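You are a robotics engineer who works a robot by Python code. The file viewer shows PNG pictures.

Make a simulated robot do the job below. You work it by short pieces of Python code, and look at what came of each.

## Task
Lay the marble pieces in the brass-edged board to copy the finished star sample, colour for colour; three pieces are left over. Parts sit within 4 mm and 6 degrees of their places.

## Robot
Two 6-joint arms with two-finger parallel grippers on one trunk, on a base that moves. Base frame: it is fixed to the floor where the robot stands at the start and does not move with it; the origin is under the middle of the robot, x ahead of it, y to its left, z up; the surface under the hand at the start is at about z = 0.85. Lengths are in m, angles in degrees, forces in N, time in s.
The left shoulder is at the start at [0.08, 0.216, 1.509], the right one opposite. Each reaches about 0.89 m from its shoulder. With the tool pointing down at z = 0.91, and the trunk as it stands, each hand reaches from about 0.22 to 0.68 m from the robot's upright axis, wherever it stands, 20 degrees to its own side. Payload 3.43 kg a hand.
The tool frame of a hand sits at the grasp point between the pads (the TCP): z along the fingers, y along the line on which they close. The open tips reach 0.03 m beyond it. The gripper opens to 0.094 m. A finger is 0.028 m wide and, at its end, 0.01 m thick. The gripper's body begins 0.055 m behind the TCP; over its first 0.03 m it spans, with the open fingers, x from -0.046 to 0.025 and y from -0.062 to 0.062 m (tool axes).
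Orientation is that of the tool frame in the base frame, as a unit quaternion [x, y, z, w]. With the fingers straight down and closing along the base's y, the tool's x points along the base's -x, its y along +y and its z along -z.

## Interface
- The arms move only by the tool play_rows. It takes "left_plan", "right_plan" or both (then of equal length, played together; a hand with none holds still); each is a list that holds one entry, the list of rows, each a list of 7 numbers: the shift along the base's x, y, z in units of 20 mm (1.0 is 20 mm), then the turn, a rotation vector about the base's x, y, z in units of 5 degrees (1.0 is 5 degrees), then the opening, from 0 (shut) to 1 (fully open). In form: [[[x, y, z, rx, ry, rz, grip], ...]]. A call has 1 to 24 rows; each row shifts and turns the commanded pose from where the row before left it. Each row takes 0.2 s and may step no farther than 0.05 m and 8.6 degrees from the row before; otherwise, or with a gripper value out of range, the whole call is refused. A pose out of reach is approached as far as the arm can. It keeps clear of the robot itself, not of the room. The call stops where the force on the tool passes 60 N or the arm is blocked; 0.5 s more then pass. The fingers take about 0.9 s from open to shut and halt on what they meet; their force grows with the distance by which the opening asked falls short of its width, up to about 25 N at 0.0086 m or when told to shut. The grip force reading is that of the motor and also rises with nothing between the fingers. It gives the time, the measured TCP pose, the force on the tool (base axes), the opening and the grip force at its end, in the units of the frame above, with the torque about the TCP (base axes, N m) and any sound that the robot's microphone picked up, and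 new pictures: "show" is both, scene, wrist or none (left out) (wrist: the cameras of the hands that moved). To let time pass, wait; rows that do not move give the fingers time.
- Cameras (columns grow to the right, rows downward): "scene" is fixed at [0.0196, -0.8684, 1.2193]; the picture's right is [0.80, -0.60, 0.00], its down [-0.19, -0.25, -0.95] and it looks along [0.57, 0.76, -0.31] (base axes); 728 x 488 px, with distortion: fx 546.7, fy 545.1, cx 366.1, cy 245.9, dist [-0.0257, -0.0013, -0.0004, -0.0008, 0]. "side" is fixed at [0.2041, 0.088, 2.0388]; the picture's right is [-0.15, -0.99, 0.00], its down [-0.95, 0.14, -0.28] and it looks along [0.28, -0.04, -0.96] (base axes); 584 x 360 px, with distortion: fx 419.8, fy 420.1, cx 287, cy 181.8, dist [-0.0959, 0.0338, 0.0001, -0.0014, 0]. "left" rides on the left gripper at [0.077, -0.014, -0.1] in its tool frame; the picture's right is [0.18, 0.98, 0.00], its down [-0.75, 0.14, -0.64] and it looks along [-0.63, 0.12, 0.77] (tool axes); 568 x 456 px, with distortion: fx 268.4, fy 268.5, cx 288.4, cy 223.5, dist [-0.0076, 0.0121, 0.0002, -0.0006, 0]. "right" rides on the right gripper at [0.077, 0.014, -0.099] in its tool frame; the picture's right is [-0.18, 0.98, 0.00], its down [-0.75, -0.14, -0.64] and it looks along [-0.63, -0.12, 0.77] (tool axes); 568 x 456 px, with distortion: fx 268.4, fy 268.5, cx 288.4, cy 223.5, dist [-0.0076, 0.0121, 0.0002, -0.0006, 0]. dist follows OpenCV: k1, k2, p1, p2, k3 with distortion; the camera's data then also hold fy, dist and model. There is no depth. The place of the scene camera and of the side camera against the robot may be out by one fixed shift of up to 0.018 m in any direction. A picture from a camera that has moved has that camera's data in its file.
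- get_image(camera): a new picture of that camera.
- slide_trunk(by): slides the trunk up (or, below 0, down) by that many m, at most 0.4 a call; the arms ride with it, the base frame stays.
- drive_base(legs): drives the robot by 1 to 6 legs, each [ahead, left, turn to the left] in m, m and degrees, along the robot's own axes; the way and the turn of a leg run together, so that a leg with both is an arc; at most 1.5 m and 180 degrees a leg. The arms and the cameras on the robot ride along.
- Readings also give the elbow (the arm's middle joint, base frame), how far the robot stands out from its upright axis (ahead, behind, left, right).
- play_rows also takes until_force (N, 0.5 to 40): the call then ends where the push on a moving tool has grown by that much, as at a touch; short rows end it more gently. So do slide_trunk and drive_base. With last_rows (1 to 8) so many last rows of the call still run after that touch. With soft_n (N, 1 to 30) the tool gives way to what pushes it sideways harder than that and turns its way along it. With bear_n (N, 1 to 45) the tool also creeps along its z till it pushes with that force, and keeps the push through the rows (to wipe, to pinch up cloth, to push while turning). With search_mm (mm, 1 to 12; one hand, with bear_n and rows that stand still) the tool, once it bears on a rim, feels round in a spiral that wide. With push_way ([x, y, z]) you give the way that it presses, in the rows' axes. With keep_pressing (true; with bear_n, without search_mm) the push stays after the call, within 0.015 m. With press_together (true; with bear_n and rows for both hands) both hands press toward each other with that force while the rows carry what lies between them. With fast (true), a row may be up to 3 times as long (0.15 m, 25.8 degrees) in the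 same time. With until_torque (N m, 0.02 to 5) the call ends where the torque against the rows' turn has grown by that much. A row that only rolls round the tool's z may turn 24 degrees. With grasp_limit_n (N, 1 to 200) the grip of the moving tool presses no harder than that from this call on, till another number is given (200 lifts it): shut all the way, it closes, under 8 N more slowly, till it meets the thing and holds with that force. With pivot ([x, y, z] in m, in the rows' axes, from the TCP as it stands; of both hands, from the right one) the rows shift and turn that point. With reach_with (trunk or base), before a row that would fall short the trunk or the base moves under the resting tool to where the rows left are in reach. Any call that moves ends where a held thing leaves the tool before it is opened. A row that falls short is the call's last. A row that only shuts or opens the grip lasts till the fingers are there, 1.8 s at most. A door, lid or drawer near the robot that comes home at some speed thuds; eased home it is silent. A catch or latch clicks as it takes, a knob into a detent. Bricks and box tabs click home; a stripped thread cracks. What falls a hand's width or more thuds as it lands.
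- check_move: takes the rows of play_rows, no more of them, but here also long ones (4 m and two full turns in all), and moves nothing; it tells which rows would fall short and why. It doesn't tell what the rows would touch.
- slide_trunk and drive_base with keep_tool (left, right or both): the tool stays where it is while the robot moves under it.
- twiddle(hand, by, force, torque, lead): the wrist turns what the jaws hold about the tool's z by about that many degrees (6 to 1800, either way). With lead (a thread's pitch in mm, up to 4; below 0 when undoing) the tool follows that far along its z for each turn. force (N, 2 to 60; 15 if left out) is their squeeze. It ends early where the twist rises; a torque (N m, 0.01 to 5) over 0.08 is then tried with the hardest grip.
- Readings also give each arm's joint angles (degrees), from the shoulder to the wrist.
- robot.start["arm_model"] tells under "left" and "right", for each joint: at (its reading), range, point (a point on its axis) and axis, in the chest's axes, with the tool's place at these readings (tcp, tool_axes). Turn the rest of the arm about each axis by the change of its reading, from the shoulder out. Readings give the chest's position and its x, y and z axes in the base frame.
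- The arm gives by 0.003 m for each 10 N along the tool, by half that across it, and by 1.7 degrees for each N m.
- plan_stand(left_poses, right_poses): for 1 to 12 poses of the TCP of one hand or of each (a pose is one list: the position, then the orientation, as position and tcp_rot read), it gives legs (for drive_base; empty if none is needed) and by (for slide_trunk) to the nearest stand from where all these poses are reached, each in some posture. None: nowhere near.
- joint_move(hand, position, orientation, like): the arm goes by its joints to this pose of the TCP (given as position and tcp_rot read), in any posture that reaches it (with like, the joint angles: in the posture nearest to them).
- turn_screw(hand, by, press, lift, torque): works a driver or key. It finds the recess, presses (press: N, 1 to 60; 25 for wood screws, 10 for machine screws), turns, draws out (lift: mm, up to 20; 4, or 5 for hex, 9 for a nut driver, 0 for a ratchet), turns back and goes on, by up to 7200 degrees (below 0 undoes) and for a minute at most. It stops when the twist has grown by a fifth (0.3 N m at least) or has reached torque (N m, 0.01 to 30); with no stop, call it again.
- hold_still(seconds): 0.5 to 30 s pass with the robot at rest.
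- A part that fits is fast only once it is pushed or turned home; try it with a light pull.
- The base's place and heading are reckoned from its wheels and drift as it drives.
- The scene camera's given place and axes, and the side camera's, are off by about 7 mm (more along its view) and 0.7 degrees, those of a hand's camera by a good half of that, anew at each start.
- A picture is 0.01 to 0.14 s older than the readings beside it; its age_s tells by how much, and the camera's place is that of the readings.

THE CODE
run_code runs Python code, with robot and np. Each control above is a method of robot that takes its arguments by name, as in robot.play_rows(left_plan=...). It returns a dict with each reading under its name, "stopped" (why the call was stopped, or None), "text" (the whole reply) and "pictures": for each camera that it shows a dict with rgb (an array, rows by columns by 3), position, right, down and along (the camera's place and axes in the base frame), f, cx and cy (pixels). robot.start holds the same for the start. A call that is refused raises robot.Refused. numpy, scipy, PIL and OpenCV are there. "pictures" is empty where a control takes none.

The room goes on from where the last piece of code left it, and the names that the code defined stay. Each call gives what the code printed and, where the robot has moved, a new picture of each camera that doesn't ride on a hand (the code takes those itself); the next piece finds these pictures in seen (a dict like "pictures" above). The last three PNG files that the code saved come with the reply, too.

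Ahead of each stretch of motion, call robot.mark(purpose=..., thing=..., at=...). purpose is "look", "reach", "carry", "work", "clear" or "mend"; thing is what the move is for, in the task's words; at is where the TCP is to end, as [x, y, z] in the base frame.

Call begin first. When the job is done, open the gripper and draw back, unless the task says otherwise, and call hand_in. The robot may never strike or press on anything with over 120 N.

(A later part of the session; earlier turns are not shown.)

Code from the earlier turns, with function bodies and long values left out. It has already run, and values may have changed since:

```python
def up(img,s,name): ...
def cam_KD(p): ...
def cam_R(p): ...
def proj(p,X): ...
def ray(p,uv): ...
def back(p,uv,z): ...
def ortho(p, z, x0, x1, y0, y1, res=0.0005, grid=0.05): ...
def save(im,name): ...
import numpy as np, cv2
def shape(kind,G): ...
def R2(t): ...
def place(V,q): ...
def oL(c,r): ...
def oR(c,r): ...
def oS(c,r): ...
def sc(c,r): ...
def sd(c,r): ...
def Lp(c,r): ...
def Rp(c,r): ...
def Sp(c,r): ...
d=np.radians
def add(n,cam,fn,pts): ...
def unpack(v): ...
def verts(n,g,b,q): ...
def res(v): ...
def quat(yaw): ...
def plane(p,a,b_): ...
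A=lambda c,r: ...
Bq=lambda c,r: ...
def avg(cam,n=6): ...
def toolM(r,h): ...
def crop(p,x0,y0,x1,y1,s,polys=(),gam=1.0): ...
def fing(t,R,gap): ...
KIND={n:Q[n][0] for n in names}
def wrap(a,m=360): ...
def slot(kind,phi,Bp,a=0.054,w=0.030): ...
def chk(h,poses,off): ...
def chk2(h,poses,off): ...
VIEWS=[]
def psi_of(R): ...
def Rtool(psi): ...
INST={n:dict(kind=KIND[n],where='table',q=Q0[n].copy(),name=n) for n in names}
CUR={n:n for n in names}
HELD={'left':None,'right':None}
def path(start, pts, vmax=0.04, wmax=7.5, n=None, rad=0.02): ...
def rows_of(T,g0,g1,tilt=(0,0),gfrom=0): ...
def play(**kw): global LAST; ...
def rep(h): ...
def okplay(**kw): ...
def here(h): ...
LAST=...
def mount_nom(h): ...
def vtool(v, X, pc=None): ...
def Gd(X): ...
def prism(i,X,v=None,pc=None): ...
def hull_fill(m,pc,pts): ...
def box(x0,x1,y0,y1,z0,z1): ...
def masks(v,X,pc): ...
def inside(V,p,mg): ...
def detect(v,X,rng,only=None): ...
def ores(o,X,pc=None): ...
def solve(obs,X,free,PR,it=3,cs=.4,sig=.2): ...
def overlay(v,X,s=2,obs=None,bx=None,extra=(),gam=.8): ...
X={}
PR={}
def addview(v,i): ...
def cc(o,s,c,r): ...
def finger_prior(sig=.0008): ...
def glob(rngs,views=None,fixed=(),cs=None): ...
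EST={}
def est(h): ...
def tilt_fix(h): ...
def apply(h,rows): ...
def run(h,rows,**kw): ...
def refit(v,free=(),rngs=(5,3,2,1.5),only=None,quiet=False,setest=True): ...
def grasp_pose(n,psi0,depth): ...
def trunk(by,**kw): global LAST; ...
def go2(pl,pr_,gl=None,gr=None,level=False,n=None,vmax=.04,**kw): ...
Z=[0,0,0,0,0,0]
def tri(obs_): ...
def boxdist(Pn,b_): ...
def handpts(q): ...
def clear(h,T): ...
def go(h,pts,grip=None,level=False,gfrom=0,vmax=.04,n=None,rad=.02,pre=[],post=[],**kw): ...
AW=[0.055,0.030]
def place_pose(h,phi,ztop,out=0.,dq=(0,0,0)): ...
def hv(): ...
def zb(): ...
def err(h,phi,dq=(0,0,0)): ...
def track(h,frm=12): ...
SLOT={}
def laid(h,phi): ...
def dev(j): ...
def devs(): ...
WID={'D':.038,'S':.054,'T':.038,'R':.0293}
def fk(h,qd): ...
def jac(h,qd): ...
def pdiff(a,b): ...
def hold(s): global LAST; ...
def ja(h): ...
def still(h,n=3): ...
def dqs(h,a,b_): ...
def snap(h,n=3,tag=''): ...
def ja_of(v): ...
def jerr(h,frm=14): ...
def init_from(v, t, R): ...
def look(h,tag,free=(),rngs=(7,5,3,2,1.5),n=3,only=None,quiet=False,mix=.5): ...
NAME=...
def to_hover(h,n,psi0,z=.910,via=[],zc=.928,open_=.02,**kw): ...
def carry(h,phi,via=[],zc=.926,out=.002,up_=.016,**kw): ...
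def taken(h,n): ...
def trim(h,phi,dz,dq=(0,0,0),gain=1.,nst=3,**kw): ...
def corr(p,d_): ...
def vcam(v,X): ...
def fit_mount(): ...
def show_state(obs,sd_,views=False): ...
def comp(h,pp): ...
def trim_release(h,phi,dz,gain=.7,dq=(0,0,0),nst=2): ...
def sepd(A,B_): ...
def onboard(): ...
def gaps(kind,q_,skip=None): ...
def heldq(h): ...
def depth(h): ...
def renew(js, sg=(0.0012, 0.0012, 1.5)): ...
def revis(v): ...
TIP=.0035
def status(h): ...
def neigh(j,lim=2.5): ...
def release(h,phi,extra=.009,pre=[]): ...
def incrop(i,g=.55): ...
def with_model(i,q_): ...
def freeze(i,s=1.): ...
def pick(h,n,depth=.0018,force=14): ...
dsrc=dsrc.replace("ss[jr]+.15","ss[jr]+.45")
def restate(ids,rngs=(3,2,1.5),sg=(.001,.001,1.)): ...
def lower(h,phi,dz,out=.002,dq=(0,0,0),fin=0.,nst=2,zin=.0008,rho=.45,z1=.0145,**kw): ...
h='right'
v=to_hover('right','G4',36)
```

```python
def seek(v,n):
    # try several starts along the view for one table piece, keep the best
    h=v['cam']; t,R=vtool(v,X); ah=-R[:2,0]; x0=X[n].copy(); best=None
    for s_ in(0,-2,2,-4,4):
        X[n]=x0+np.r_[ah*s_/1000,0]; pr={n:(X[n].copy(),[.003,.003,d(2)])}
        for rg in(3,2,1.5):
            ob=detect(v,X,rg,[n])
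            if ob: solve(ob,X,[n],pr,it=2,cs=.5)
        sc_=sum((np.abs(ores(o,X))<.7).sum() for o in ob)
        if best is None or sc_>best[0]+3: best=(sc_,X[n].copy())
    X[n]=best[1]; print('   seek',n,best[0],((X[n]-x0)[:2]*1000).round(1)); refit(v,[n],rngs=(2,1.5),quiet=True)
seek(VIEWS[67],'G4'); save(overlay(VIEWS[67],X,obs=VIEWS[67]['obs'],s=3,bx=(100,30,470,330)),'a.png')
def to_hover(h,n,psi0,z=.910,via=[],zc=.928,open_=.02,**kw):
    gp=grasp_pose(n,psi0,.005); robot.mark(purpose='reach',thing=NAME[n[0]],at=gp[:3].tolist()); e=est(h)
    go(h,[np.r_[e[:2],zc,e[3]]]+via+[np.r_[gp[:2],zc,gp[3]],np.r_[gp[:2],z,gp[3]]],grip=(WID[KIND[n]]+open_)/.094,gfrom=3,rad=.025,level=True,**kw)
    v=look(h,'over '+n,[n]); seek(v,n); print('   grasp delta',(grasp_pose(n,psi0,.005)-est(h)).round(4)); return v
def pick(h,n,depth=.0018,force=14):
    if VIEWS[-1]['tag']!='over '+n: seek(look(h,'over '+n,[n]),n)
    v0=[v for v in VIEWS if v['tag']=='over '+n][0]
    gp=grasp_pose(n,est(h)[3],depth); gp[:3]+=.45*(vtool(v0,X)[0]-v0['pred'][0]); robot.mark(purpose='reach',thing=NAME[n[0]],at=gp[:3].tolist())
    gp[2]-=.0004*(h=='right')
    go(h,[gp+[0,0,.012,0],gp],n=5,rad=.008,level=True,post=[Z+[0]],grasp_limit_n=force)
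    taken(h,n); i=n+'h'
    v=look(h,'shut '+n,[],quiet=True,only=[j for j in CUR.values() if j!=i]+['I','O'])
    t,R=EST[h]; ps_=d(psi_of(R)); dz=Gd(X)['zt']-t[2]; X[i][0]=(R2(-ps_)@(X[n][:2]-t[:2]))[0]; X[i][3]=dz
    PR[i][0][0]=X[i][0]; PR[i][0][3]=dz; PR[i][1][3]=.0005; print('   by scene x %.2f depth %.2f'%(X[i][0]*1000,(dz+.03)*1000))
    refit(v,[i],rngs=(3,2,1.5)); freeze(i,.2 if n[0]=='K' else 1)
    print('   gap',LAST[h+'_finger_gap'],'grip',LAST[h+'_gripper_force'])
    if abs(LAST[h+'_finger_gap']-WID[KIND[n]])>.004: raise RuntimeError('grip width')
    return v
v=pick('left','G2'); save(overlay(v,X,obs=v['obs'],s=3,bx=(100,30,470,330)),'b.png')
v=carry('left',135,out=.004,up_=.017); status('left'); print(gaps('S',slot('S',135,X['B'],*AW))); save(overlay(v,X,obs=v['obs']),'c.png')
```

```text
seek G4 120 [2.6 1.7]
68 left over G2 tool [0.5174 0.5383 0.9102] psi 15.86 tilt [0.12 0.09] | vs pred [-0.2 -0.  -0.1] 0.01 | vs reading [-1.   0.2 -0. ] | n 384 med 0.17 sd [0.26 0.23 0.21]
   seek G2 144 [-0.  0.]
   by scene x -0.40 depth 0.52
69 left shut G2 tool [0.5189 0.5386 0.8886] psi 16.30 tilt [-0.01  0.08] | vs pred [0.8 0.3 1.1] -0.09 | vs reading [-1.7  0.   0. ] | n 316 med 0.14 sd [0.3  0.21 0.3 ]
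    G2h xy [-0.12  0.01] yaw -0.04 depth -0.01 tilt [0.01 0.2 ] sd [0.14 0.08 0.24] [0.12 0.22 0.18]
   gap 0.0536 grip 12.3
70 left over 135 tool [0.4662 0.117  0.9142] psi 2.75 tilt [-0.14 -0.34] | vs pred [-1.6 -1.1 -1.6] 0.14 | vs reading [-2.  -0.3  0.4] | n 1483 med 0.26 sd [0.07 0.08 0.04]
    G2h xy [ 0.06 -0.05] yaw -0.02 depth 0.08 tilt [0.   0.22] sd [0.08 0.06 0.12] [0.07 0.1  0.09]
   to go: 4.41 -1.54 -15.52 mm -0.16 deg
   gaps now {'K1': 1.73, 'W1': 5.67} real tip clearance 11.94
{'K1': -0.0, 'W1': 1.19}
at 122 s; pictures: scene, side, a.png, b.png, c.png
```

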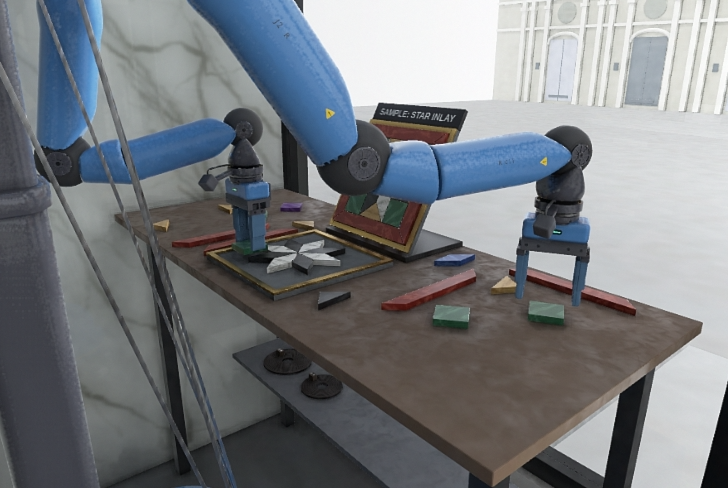

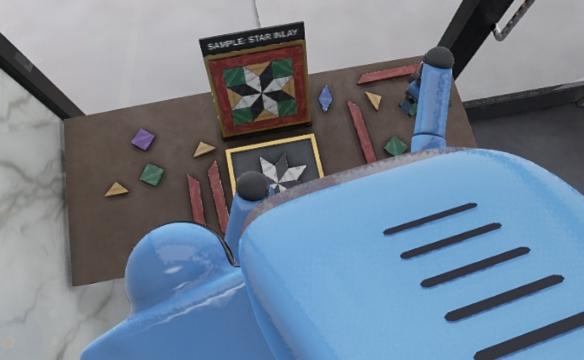

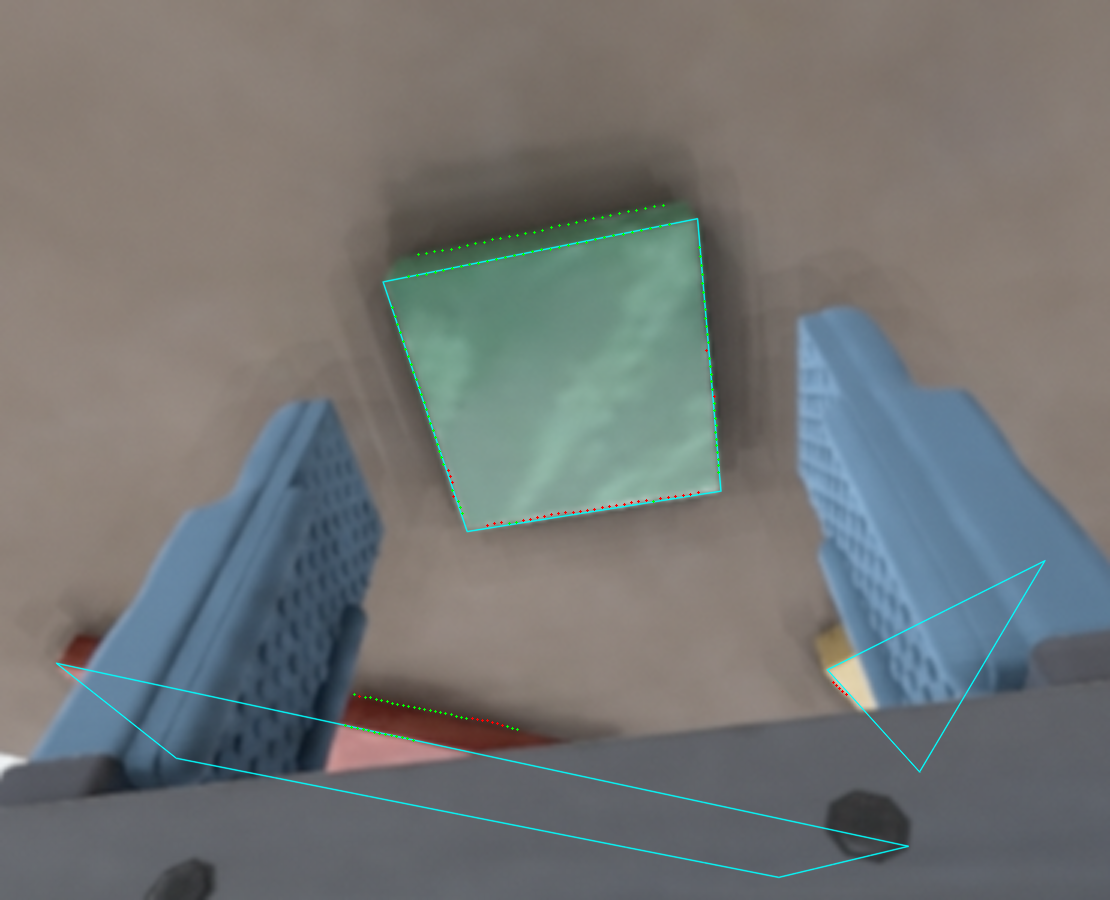

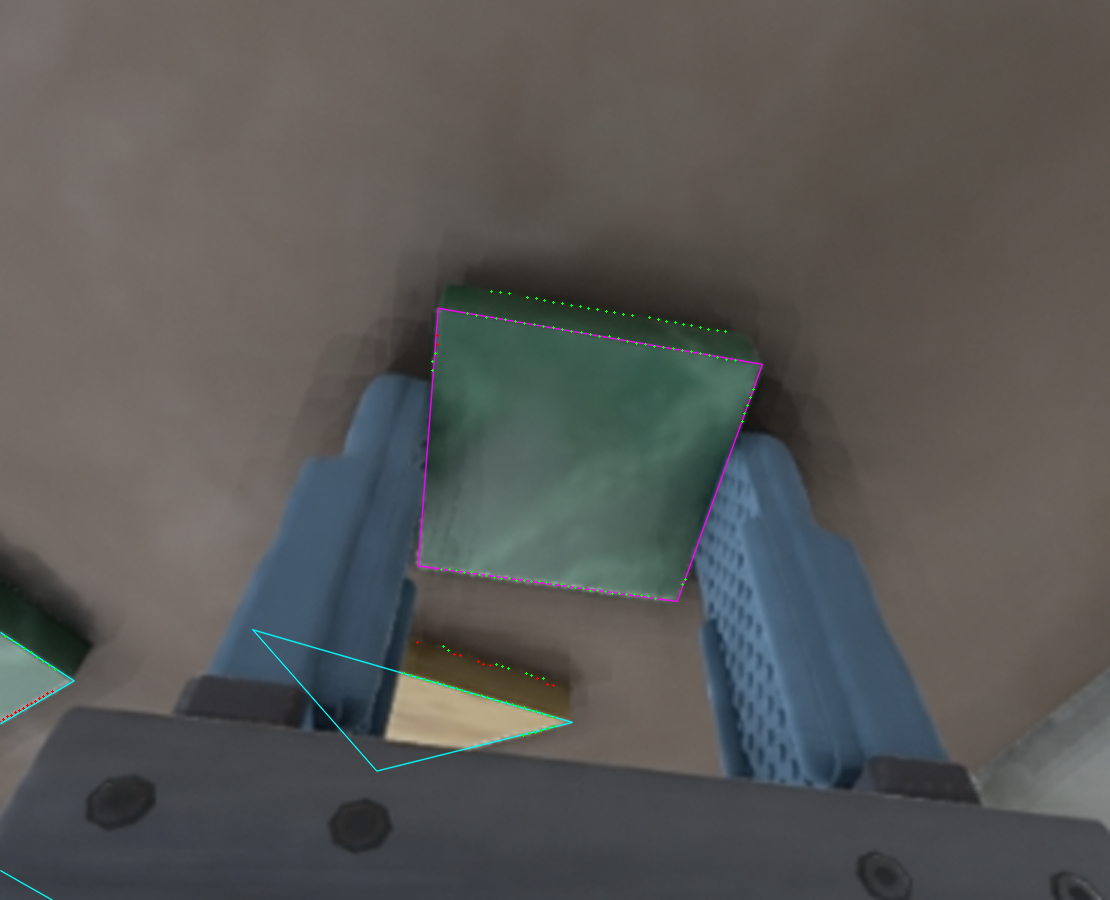

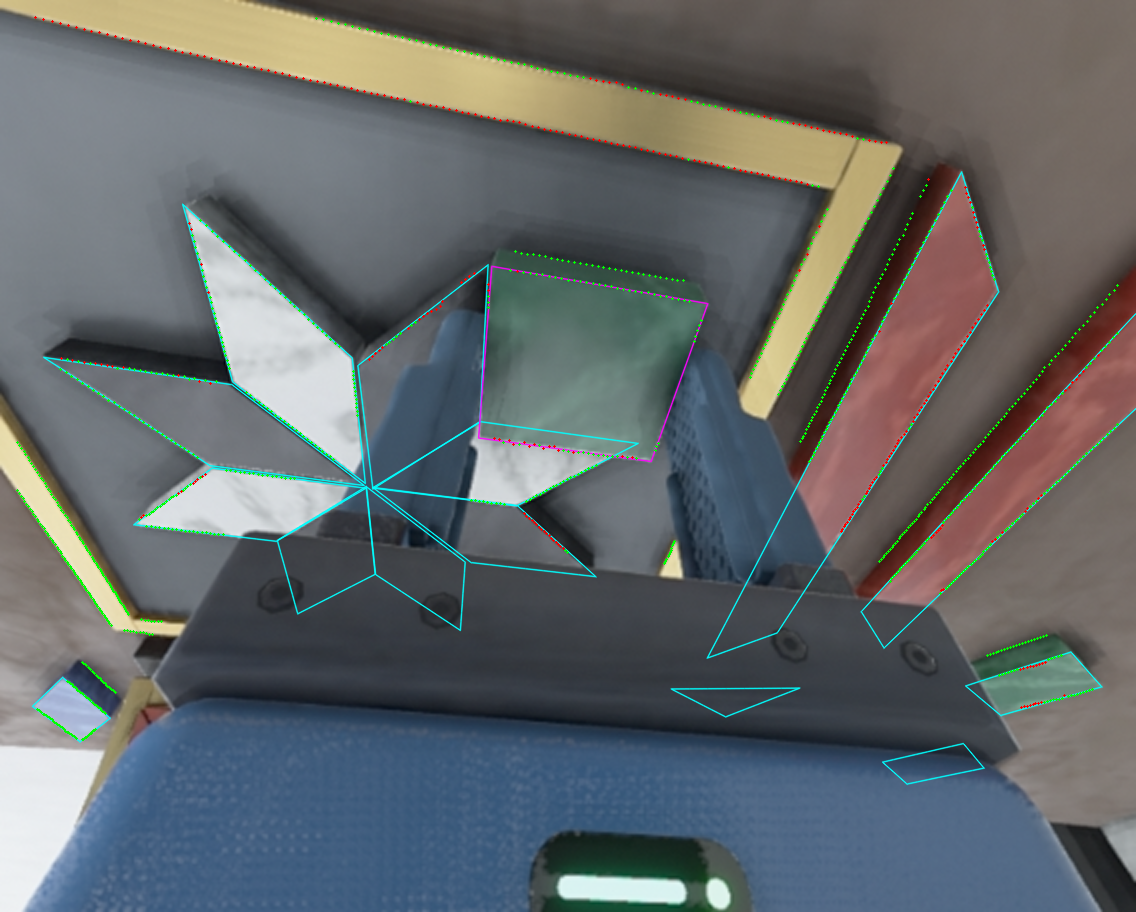

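```python
dsrc=dsrc.replace("i[0] in 'KGR'","i[0]=='K'"); exec(dsrc)
h='left'; PR['G2h'][0][[0,3]]=[-.0002,-.03+.0002]; PR['G2h'][1][[0,3]]=[.0004,.0003]; refit(VIEWS[69],['G2h'],rngs=(2,1.5),setest=False); freeze('G2h')
restate([66,70]); refit(VIEWS[70],['G2h'],rngs=(1.5,)); err(h,135); print(gaps('S',slot('S',135,X['B'],*AW)))
e=lower(h,135,depth(h)+TIP+.0022,out=.004,fin=.0002,until_force=4); status(h)
v=VIEWS[-1]; save(overlay(v,X,obs=v['obs']),'c.png')
```

```text
69 left shut G2 tool [0.5195 0.5386 0.8881] psi 16.31 tilt [0.03 0.09] | vs pred [1.5 0.2 0.6] -0.08 | vs reading [-1.1 -0.  -0.5] | n 317 med 0.10 sd [0.28 0.2  0.28]
    G2h xy [-0.21 -0.04] yaw -0.03 depth 0.43 tilt [0.   0.15] sd [0.11 0.06 0.18] [0.07 0.1  0.09]
W2@22 (-0.6,-0.3) 0.2° ±0.1; K3@67 (-0.2,1.1) 0.2° ±0.1; W1@112 (1.0,0.9) 0.5° ±0.1; K1@157 (2.6,0.9) 2.5° ±0.2; W3@202 (0.1,0.3) -0.1° ±0.1; K2@247 (0.1,-0.0) 0.0° ±0.2; W4@292 (0.8,0.9) -0.3° ±0.1; K4@337 (-0.7,0.7) 0.2° ±0.1
med 0.17
70 left over 135 tool [0.4663 0.1171 0.9141] psi 2.74 tilt [-0.13 -0.37] | vs pred [-1.5 -1.  -1.7] 0.13 | vs reading [-1.9 -0.2  0.3] | n 1488 med 0.17 sd [0.06 0.07 0.04]
    G2h xy [-0.12 -0.1 ] yaw -0.01 depth 0.39 tilt [0.01 0.2 ] sd [0.08 0.07 0.13] [0.08 0.1  0.1 ]
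   to go: 4.40 -1.61 -15.73 mm -0.15 deg
{'K1': -0.08, 'W1': 1.53}
   comp [-0.65 -0.44  0.    0.  ]
71 left down 135 tool [0.4705 0.1151 0.9051] psi 2.69 tilt [-0.14 -0.36] | vs pred [ 0.5 -0.1  0.6] 0.11 | vs reading [-1.8 -0.8 -0.2] | n 1421 med 0.17 sd [0.06 0.07 0.03]
    G2h xy [-0.12 -0.06] yaw -0.02 depth 0.33 tilt [0.   0.22] sd [0.07 0.06 0.13] [0.07 0.1  0.1 ]
   to go: 0.28 0.40 -6.67 mm -0.10 deg
   cmd dq [-0.11  0.48 -2.1  -0.    1.62 -0.06] excess [ 0.01  0.11  0.03 -0.01 -0.16  0.1 ]
   t 124.2 [-21.6, -18.4, 0.0, 122.0, 0.4, -103.6, 24.5] F [0.1, -0.6, -0.5]
   gaps now {'K1': -0.59, 'W1': 1.96} real tip clearance 2.84
at 124 s; pictures: scene, side, c.png
```

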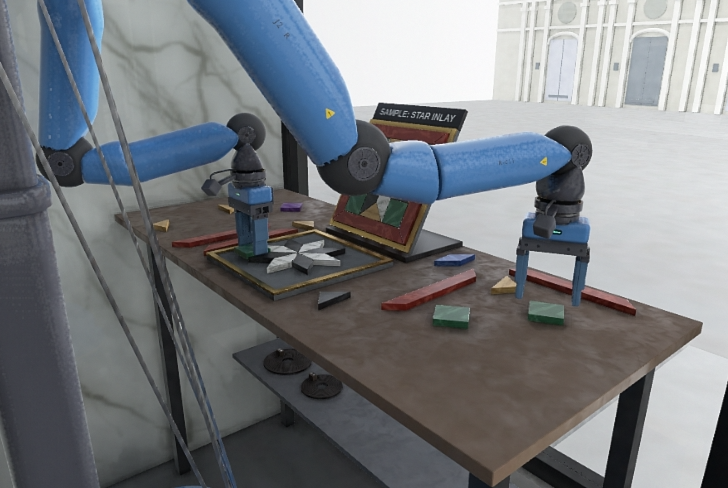

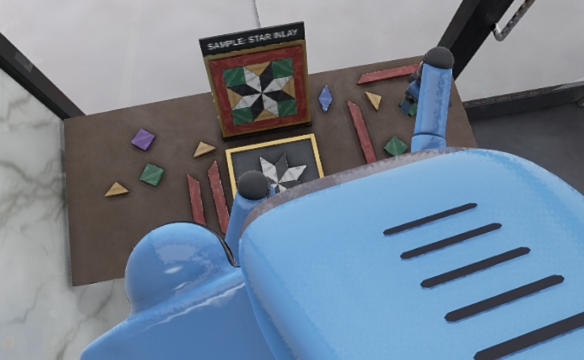

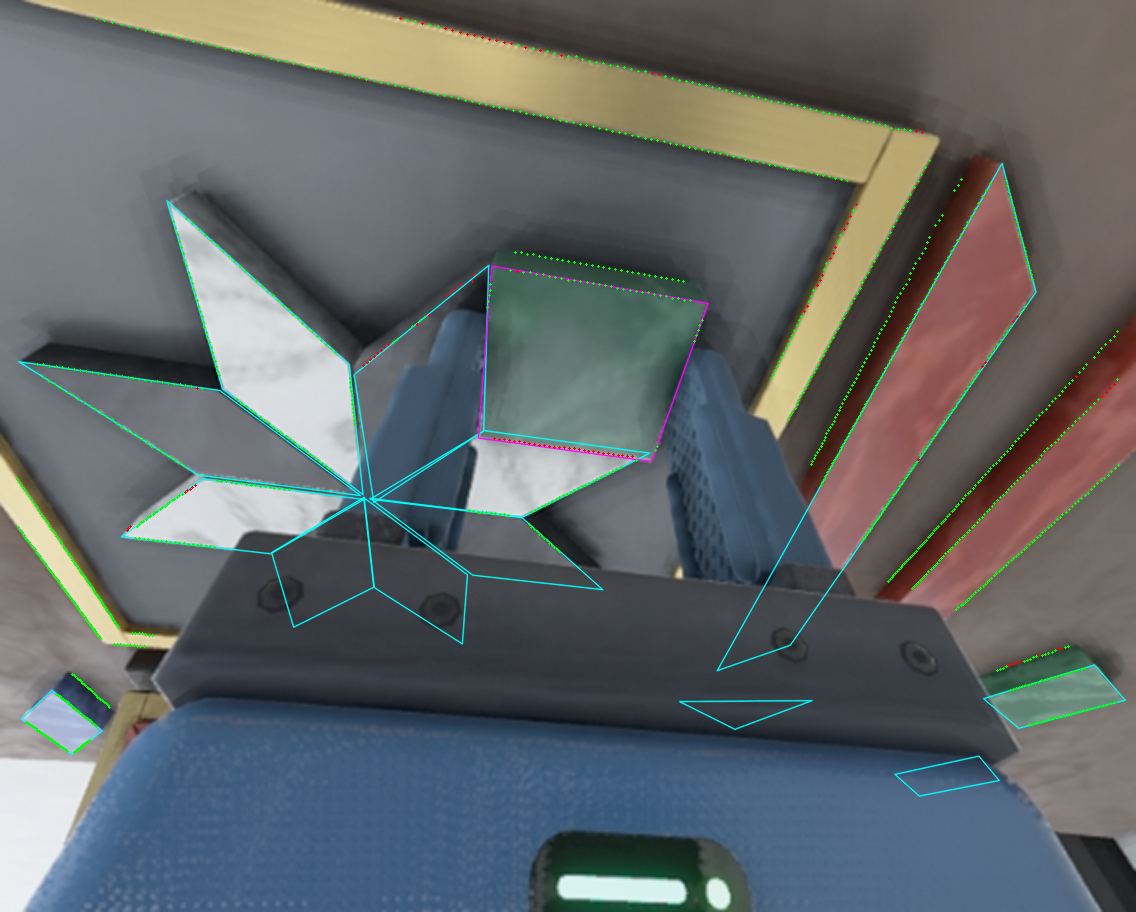

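```python
def setdev(n,du,dv,da):
    j=CUR[n]; s=slot(KIND[n],SLOT[j],X['B'],*AW); X[j]=np.r_[s[:2]+R2(X['B'][2])@np.array([du,dv])/1000,X[j][2]+d(da-dev(j)[2])]
setdev('K1',1.5,.7,.5)
def renew(js,sg=(.0012,.0012,1.5)):
    out=[]
    for j in js:
        n=INST[j]['name']; k=n+'b'+str(sum(1 for i in INST if i.startswith(n+'b'))); f=.3 if n[0]=='K' else 1
        INST[k]=dict(INST[j]); CUR[n]=k; SLOT[k]=SLOT[j]; X[k]=X[j].copy(); PR[k]=(X[j].copy(),f*np.array([sg[0],sg[1],d(sg[2])*f])); out.append(k)
    return out
def restate(ids,rngs=(3,2,1.5),sg=(.0008,.0008,.7),kf=.3):
    js=onboard(); vs=[VIEWS[i] for i in ids]; pr={}
    for v in vs: v['vis']=[i for i in v['vis'] if INST[i]['where']=='table']+js; pr['v%d'%v['id']]=PR['v%d'%v['id']]
    for j in js: f=kf if j[0]=='K' else 1; pr[j]=(X[j].copy(),f*np.array([sg[0],sg[1],d(sg[2])*f]))
    for rg in rngs:
        ob=sum([detect(v,X,rg) for v in vs],[]); s=solve(ob,X,list(pr),pr,it=3,cs=max(.35,rg/4))
    for v in vs: v['obs']=[o for o in ob if o['v'] is v]
    h=vs[-1]['cam']; EST[h]=list(vtool(vs[-1],X)) if vs[-1] is [v for v in VIEWS if v['cam']==h][-1] else EST[h]
    devs(); print('med',np.median(np.abs(np.concatenate([ores(o,X) for o in ob]))).round(2))
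def devs(): print('; '.join('%s@%d (%.1f,%.1f) %.1f°'%(j[:2],SLOT[j],*dev(j)) for j in sorted(onboard(),key=lambda j:('DSTR'.index(INST[j]['kind']),SLOT[j]))))
v=trim_release('left',135,depth('left')+TIP+.0016,gain=.8); devs(); save(overlay(v,X,obs=v['obs']),'a.png')
to_hover('left','G1',-31)
v=pick('right','G4'); save(overlay(v,X,obs=v['obs'],s=3,bx=(100,30,470,330)),'b.png')
v=carry('right',315,out=.004,up_=.017,via=[[0.62,-0.2,0.926,15]]); status('right'); print(gaps('S',slot('S',315,X['B'],*AW))); save(overlay(v,X,obs=v['obs']),'c.png')
```

```text
by hand [ 0.82  0.12 -0.37]
72 left let go G2b tool [0.4717 0.1158 0.904 ] psi 2.22 tilt [-0.16 -0.34] | vs pred [ 1.   0.4 -0.1] -0.39 | vs reading [-0.9  0.4  0.2] | n 1389 med 0.17 sd [0.06 0.07 0.03]
after [ 0.74  0.17 -0.45]
   cmd dq [ 0.09 -0.   -0.18 -0.    0.18 -0.17] excess [ 0.17  0.14 -0.13 -0.01 -0.04 -0.57]
W2@22 (-0.6,-0.3) 0.2°; K3@67 (-0.2,1.1) 0.2°; W1@112 (1.1,0.6) 0.2°; K1@157 (1.0,0.2) 0.6°; W3@202 (0.1,0.3) -0.1°; K2@247 (0.1,-0.0) 0.0°; W4@292 (0.8,0.9) -0.3°; K4@337 (-0.7,0.7) 0.2°; G2@135 (0.7,0.2) -0.5°
73 left over G1 tool [0.6284 0.4244 0.9101] psi -30.63 tilt [0.07 0.27] | vs pred [0.2 0.4 0.1] 0.37 | vs reading [-1.9  0.8  1.6] | n 625 med 0.10 sd [0.19 0.11 0.08]
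   seek G1 148 [ 0. -0.]
   grasp delta [-0.0001 -0.0007 -0.0259 -0.5122]
74 right over G4 tool [ 0.7296 -0.4013  0.91  ] psi 33.66 tilt [-0.29 -0.06] | vs pred [-0.1  0.2 -0.3] 0.01 | vs reading [-2.8 -0.1 -0.1] | n 260 med 0.15 sd [0.32 0.3  0.28]
   seek G4 150 [-0.  0.]
   by scene x -1.38 depth 3.42
75 right shut G4 tool [ 0.7344 -0.3996  0.8857] psi 34.15 tilt [0.33 0.23] | vs pred [ 2.3  1.6 -1.3] 0.18 | vs reading [-1.8  0.5 -1.1] | n 154 med 0.12 sd [0.41 0.33 0.42]
    G4h xy [ 0.08 -0.45] yaw -0.13 depth 2.83 tilt [0.02 0.16] sd [0.11 0.06 0.19] [0.12 0.22 0.18]
   gap 0.0537 grip 12.1
76 right over 315 tool [ 0.6127 -0.0127  0.9141] psi 2.37 tilt [-0.4  -0.25] | vs pred [0.6 0.8 1.1] -0.33 | vs reading [-0.8  0.5 -0.4] | n 800 med 0.12 sd [0.08 0.1  0.04]
    G4h xy [ 0.05 -0.46] yaw -0.13 depth 2.90 tilt [0.02 0.12] sd [0.06 0.07 0.12] [0.07 0.1  0.09]
   to go: -3.52 1.89 -18.22 mm 0.33 deg
   gaps now {'K4': 3.65, 'W4': 3.47} real tip clearance 11.82
{'K4': 1.64, 'W4': 0.13}
at 135 s; pictures: scene, side, a.png, b.png, c.png
```

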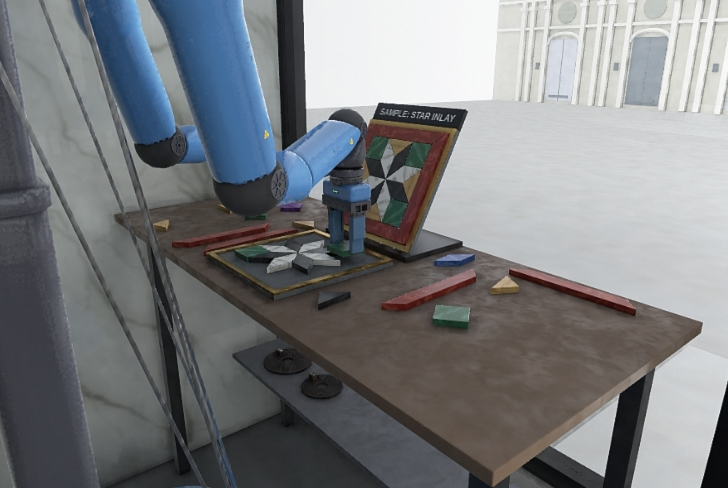

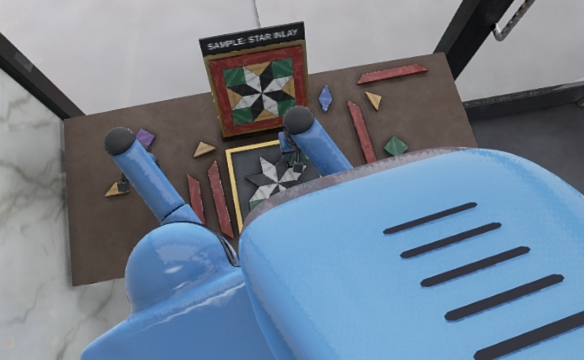

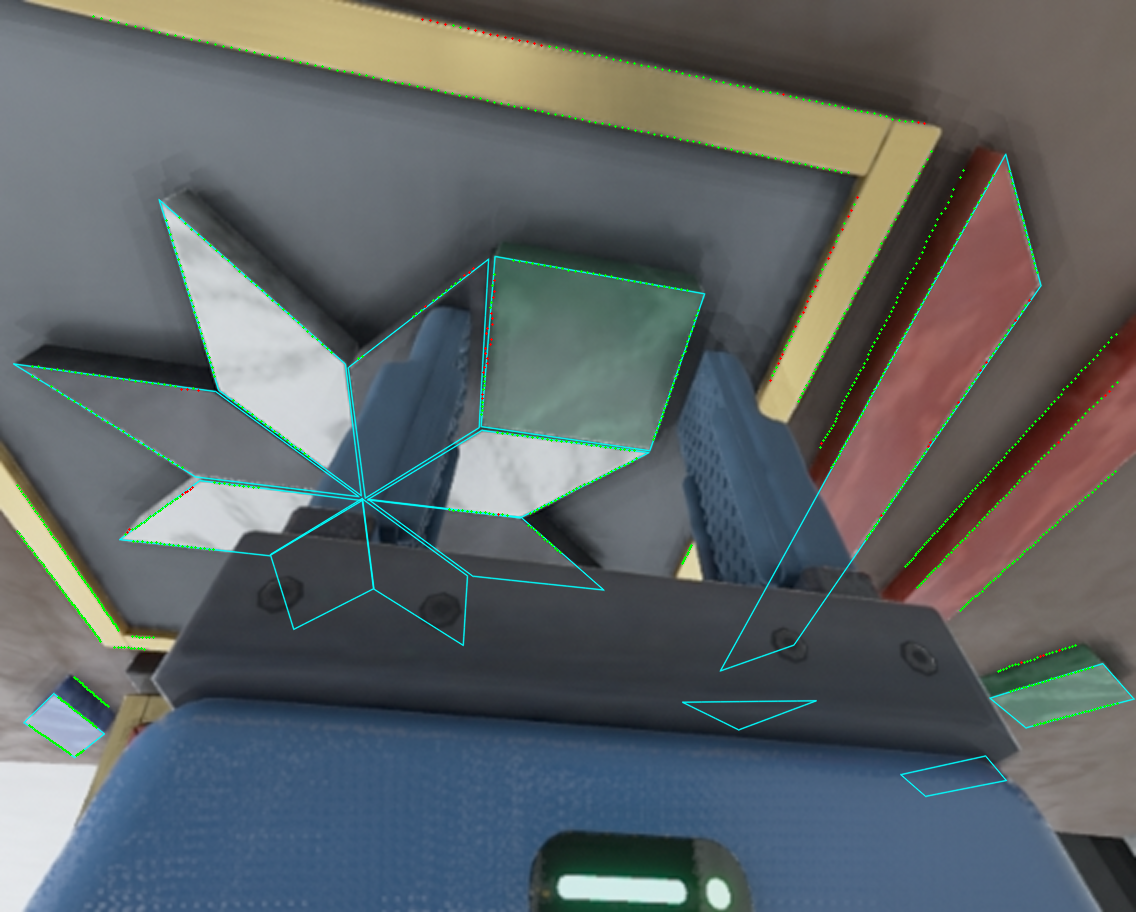

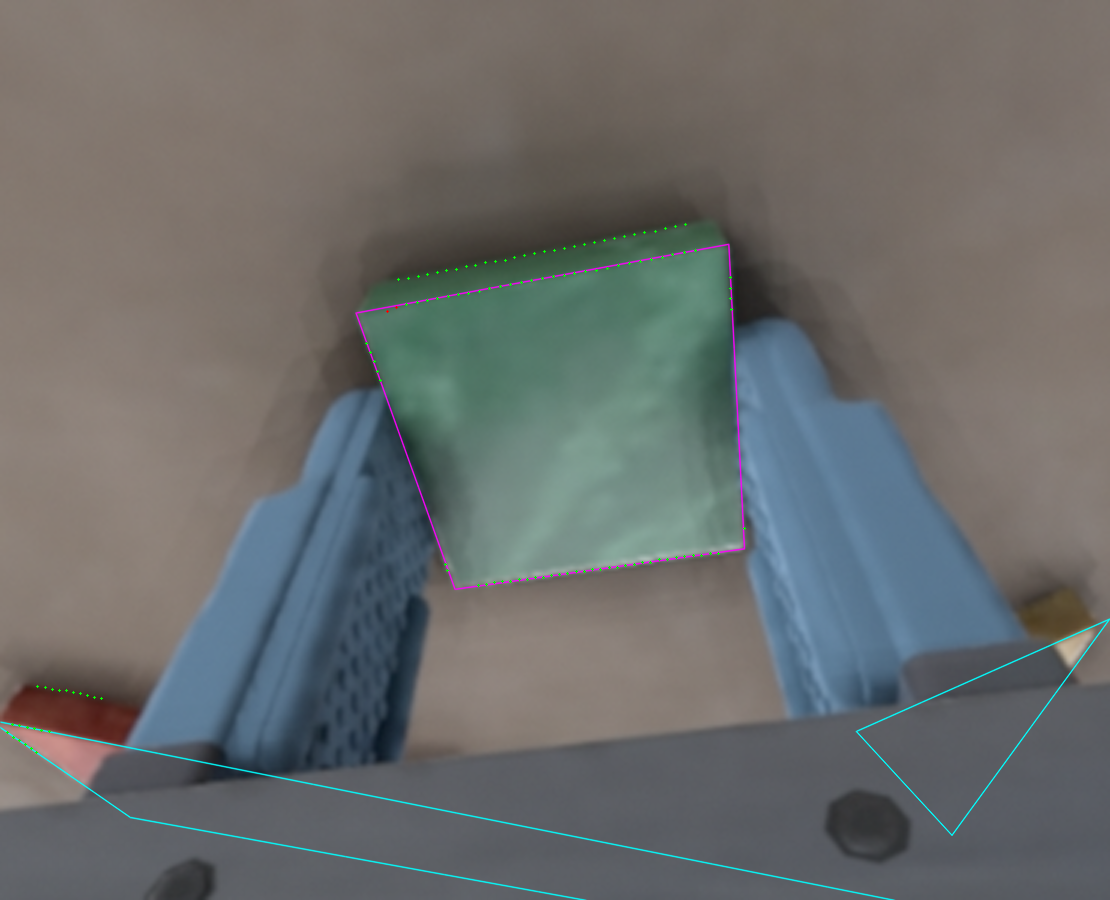

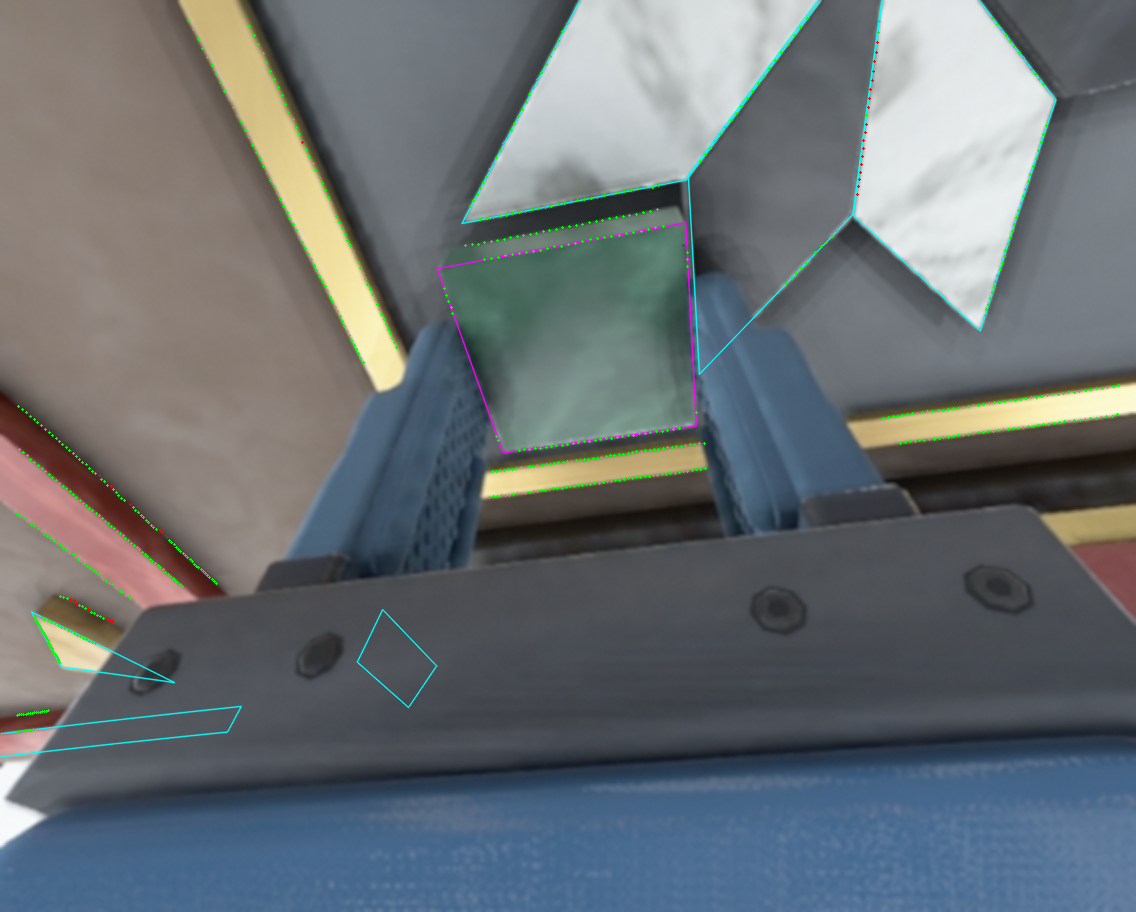

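```python
def settle(h,phi,out=.004,dq=(0,0,0),clr=.0018,tol=.0007):
    e=lower(h,phi,depth(h)+TIP+clr,out=out,dq=dq,until_force=4); status(h)
    if LAST['stopped']: raise RuntimeError('force stop')
    if np.hypot(*e[:2])>.0016: e=trim(h,phi,depth(h)+TIP+.0016,dq=dq,gain=.75,nst=2); status(h)
    if np.hypot(*e[:2])>.0016: raise RuntimeError('still off')
    c_=EST[h][0][2]-.03-TIP-zb()
    if np.hypot(*e[:2])<tol and .0005<c_<.003: v=release(h,phi)
    else: v=trim_release(h,phi,depth(h)+TIP+.0016,gain=.7,dq=dq)
    devs(); return v
v=settle('right',315); save(overlay(v,X,obs=v['obs']),'a.png')
v=to_hover('right','G3',42); save(overlay(v,X,obs=v['obs'],s=3,bx=(100,30,470,330)),'b.png')
v=pick('left','G1')
v=carry('left',45,out=.004,up_=.017); status('left'); print(gaps('S',slot('S',45,X['B'],*AW))); save(overlay(v,X,obs=v['obs']),'c.png')
```

```text
comp [0.27 0.37 0.52 0.  ]
77 right down 315 tool [ 0.6096 -0.0115  0.9043] psi 2.93 tilt [-0.47 -0.31] | vs pred [ 0.1 -1.  -0.3] 0.23 | vs reading [-1.1 -0.2 -0.6] | n 738 med 0.13 sd [0.07 0.09 0.04]
    G4h xy [ 0.11 -0.46] yaw -0.13 depth 2.84 tilt [0.02 0.16] sd [0.07 0.06 0.11] [0.07 0.1  0.09]
   to go: -0.47 0.67 -8.38 mm -0.23 deg
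   cmd dq [-0.49 -0.41 -1.16  0.    1.58  0.16] excess [ 0.13 -0.02 -0.03 -0.01 -0.05 -0.36]
   t 136.6 [-30.9, 10.7, 0.0, 91.7, 0.1, -102.9, 27.8] F [0.9, 0.9, -0.4]
   gaps now {'K4': 2.52, 'W4': 0.24} real tip clearance 2.04
by hand [-0.77 -0.02  0.21]
78 right let go G4b tool [ 0.6085 -0.0108  0.9044] psi 2.91 tilt [-0.33 -0.22] | vs pred [-0.7  0.3  0.4] 0.14 | vs reading [-1.6  0.3  0. ] | n 757 med 0.13 sd [0.1  0.12 0.05]
after [-0.75 -0.41 -0.18]
   cmd dq [-0.08 -0.01 -0.04  0.    0.05  0.24] excess [-0.08 -0.16  0.29  0.    0.04 -0.06]
W2@22 (-0.6,-0.3) 0.2°; K3@67 (-0.2,1.1) 0.2°; W1@112 (1.1,0.6) 0.2°; K1@157 (1.0,0.2) 0.6°; W3@202 (0.1,0.3) -0.1°; K2@247 (0.1,-0.0) 0.0°; W4@292 (-0.7,0.6) -0.3°; K4@337 (-0.7,0.6) 0.2°; G2@135 (0.7,0.2) -0.5°; G4@315 (-0.7,-0.4) -0.2°
79 right over G3 tool [ 0.6001 -0.3193  0.9106] psi 40.54 tilt [ 0.2  -0.26] | vs pred [-1.2  0.3  0.6] -0.13 | vs reading [-2.  -0.3  0.2] | n 364 med 0.12 sd [0.3  0.23 0.18]
   seek G3 150 [ 0. -0.]
   grasp delta [ 0.0013 -0.0002 -0.0264  0.3813]
80 left over G1 tool [0.6285 0.4245 0.91  ] psi -30.60 tilt [0.1  0.29] | vs pred [ 0.1  0.1 -0.1] 0.03 | vs reading [-1.8  0.8  1.4] | n 619 med 0.09 sd [0.19 0.11 0.08]
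   seek G1 147 [ 0. -0.]
   by scene x 0.64 depth 2.06
81 left shut G1 tool [0.6277 0.424  0.8871] psi -31.62 tilt [-0.02  0.21] | vs pred [-0.7  0.1 -0.3] -0.42 | vs reading [0.1 1.4 1. ] | n 425 med 0.12 sd [0.19 0.11 0.07]
    G1h xy [ 0.74 -0.08] yaw 0.17 depth 2.21 tilt [-0.14 -0.13] sd [0.15 0.08 0.24] [0.12 0.22 0.18]
   gap 0.0537 grip 12.2
82 left over 45 tool [0.6046 0.1233 0.9122] psi 2.62 tilt [-0.06 -0.01] | vs pred [-0.6 -1.  -1.4] 0.22 | vs reading [-0.5 -0.2  0.8] | n 1147 med 0.15 sd [0.08 0.08 0.04]
    G1h xy [ 0.74 -0.13] yaw 0.21 depth 2.27 tilt [-0.15 -0.17] sd [0.08 0.07 0.12] [0.08 0.1  0.09]
   to go: -2.12 -1.87 -15.65 mm -0.26 deg
   gaps now {'K3': 3.41, 'W2': 3.0} real tip clearance 9.88
{'K3': 1.13, 'W2': 1.2}
at 146 s; pictures: scene, side, a.png, b.png, c.png
```

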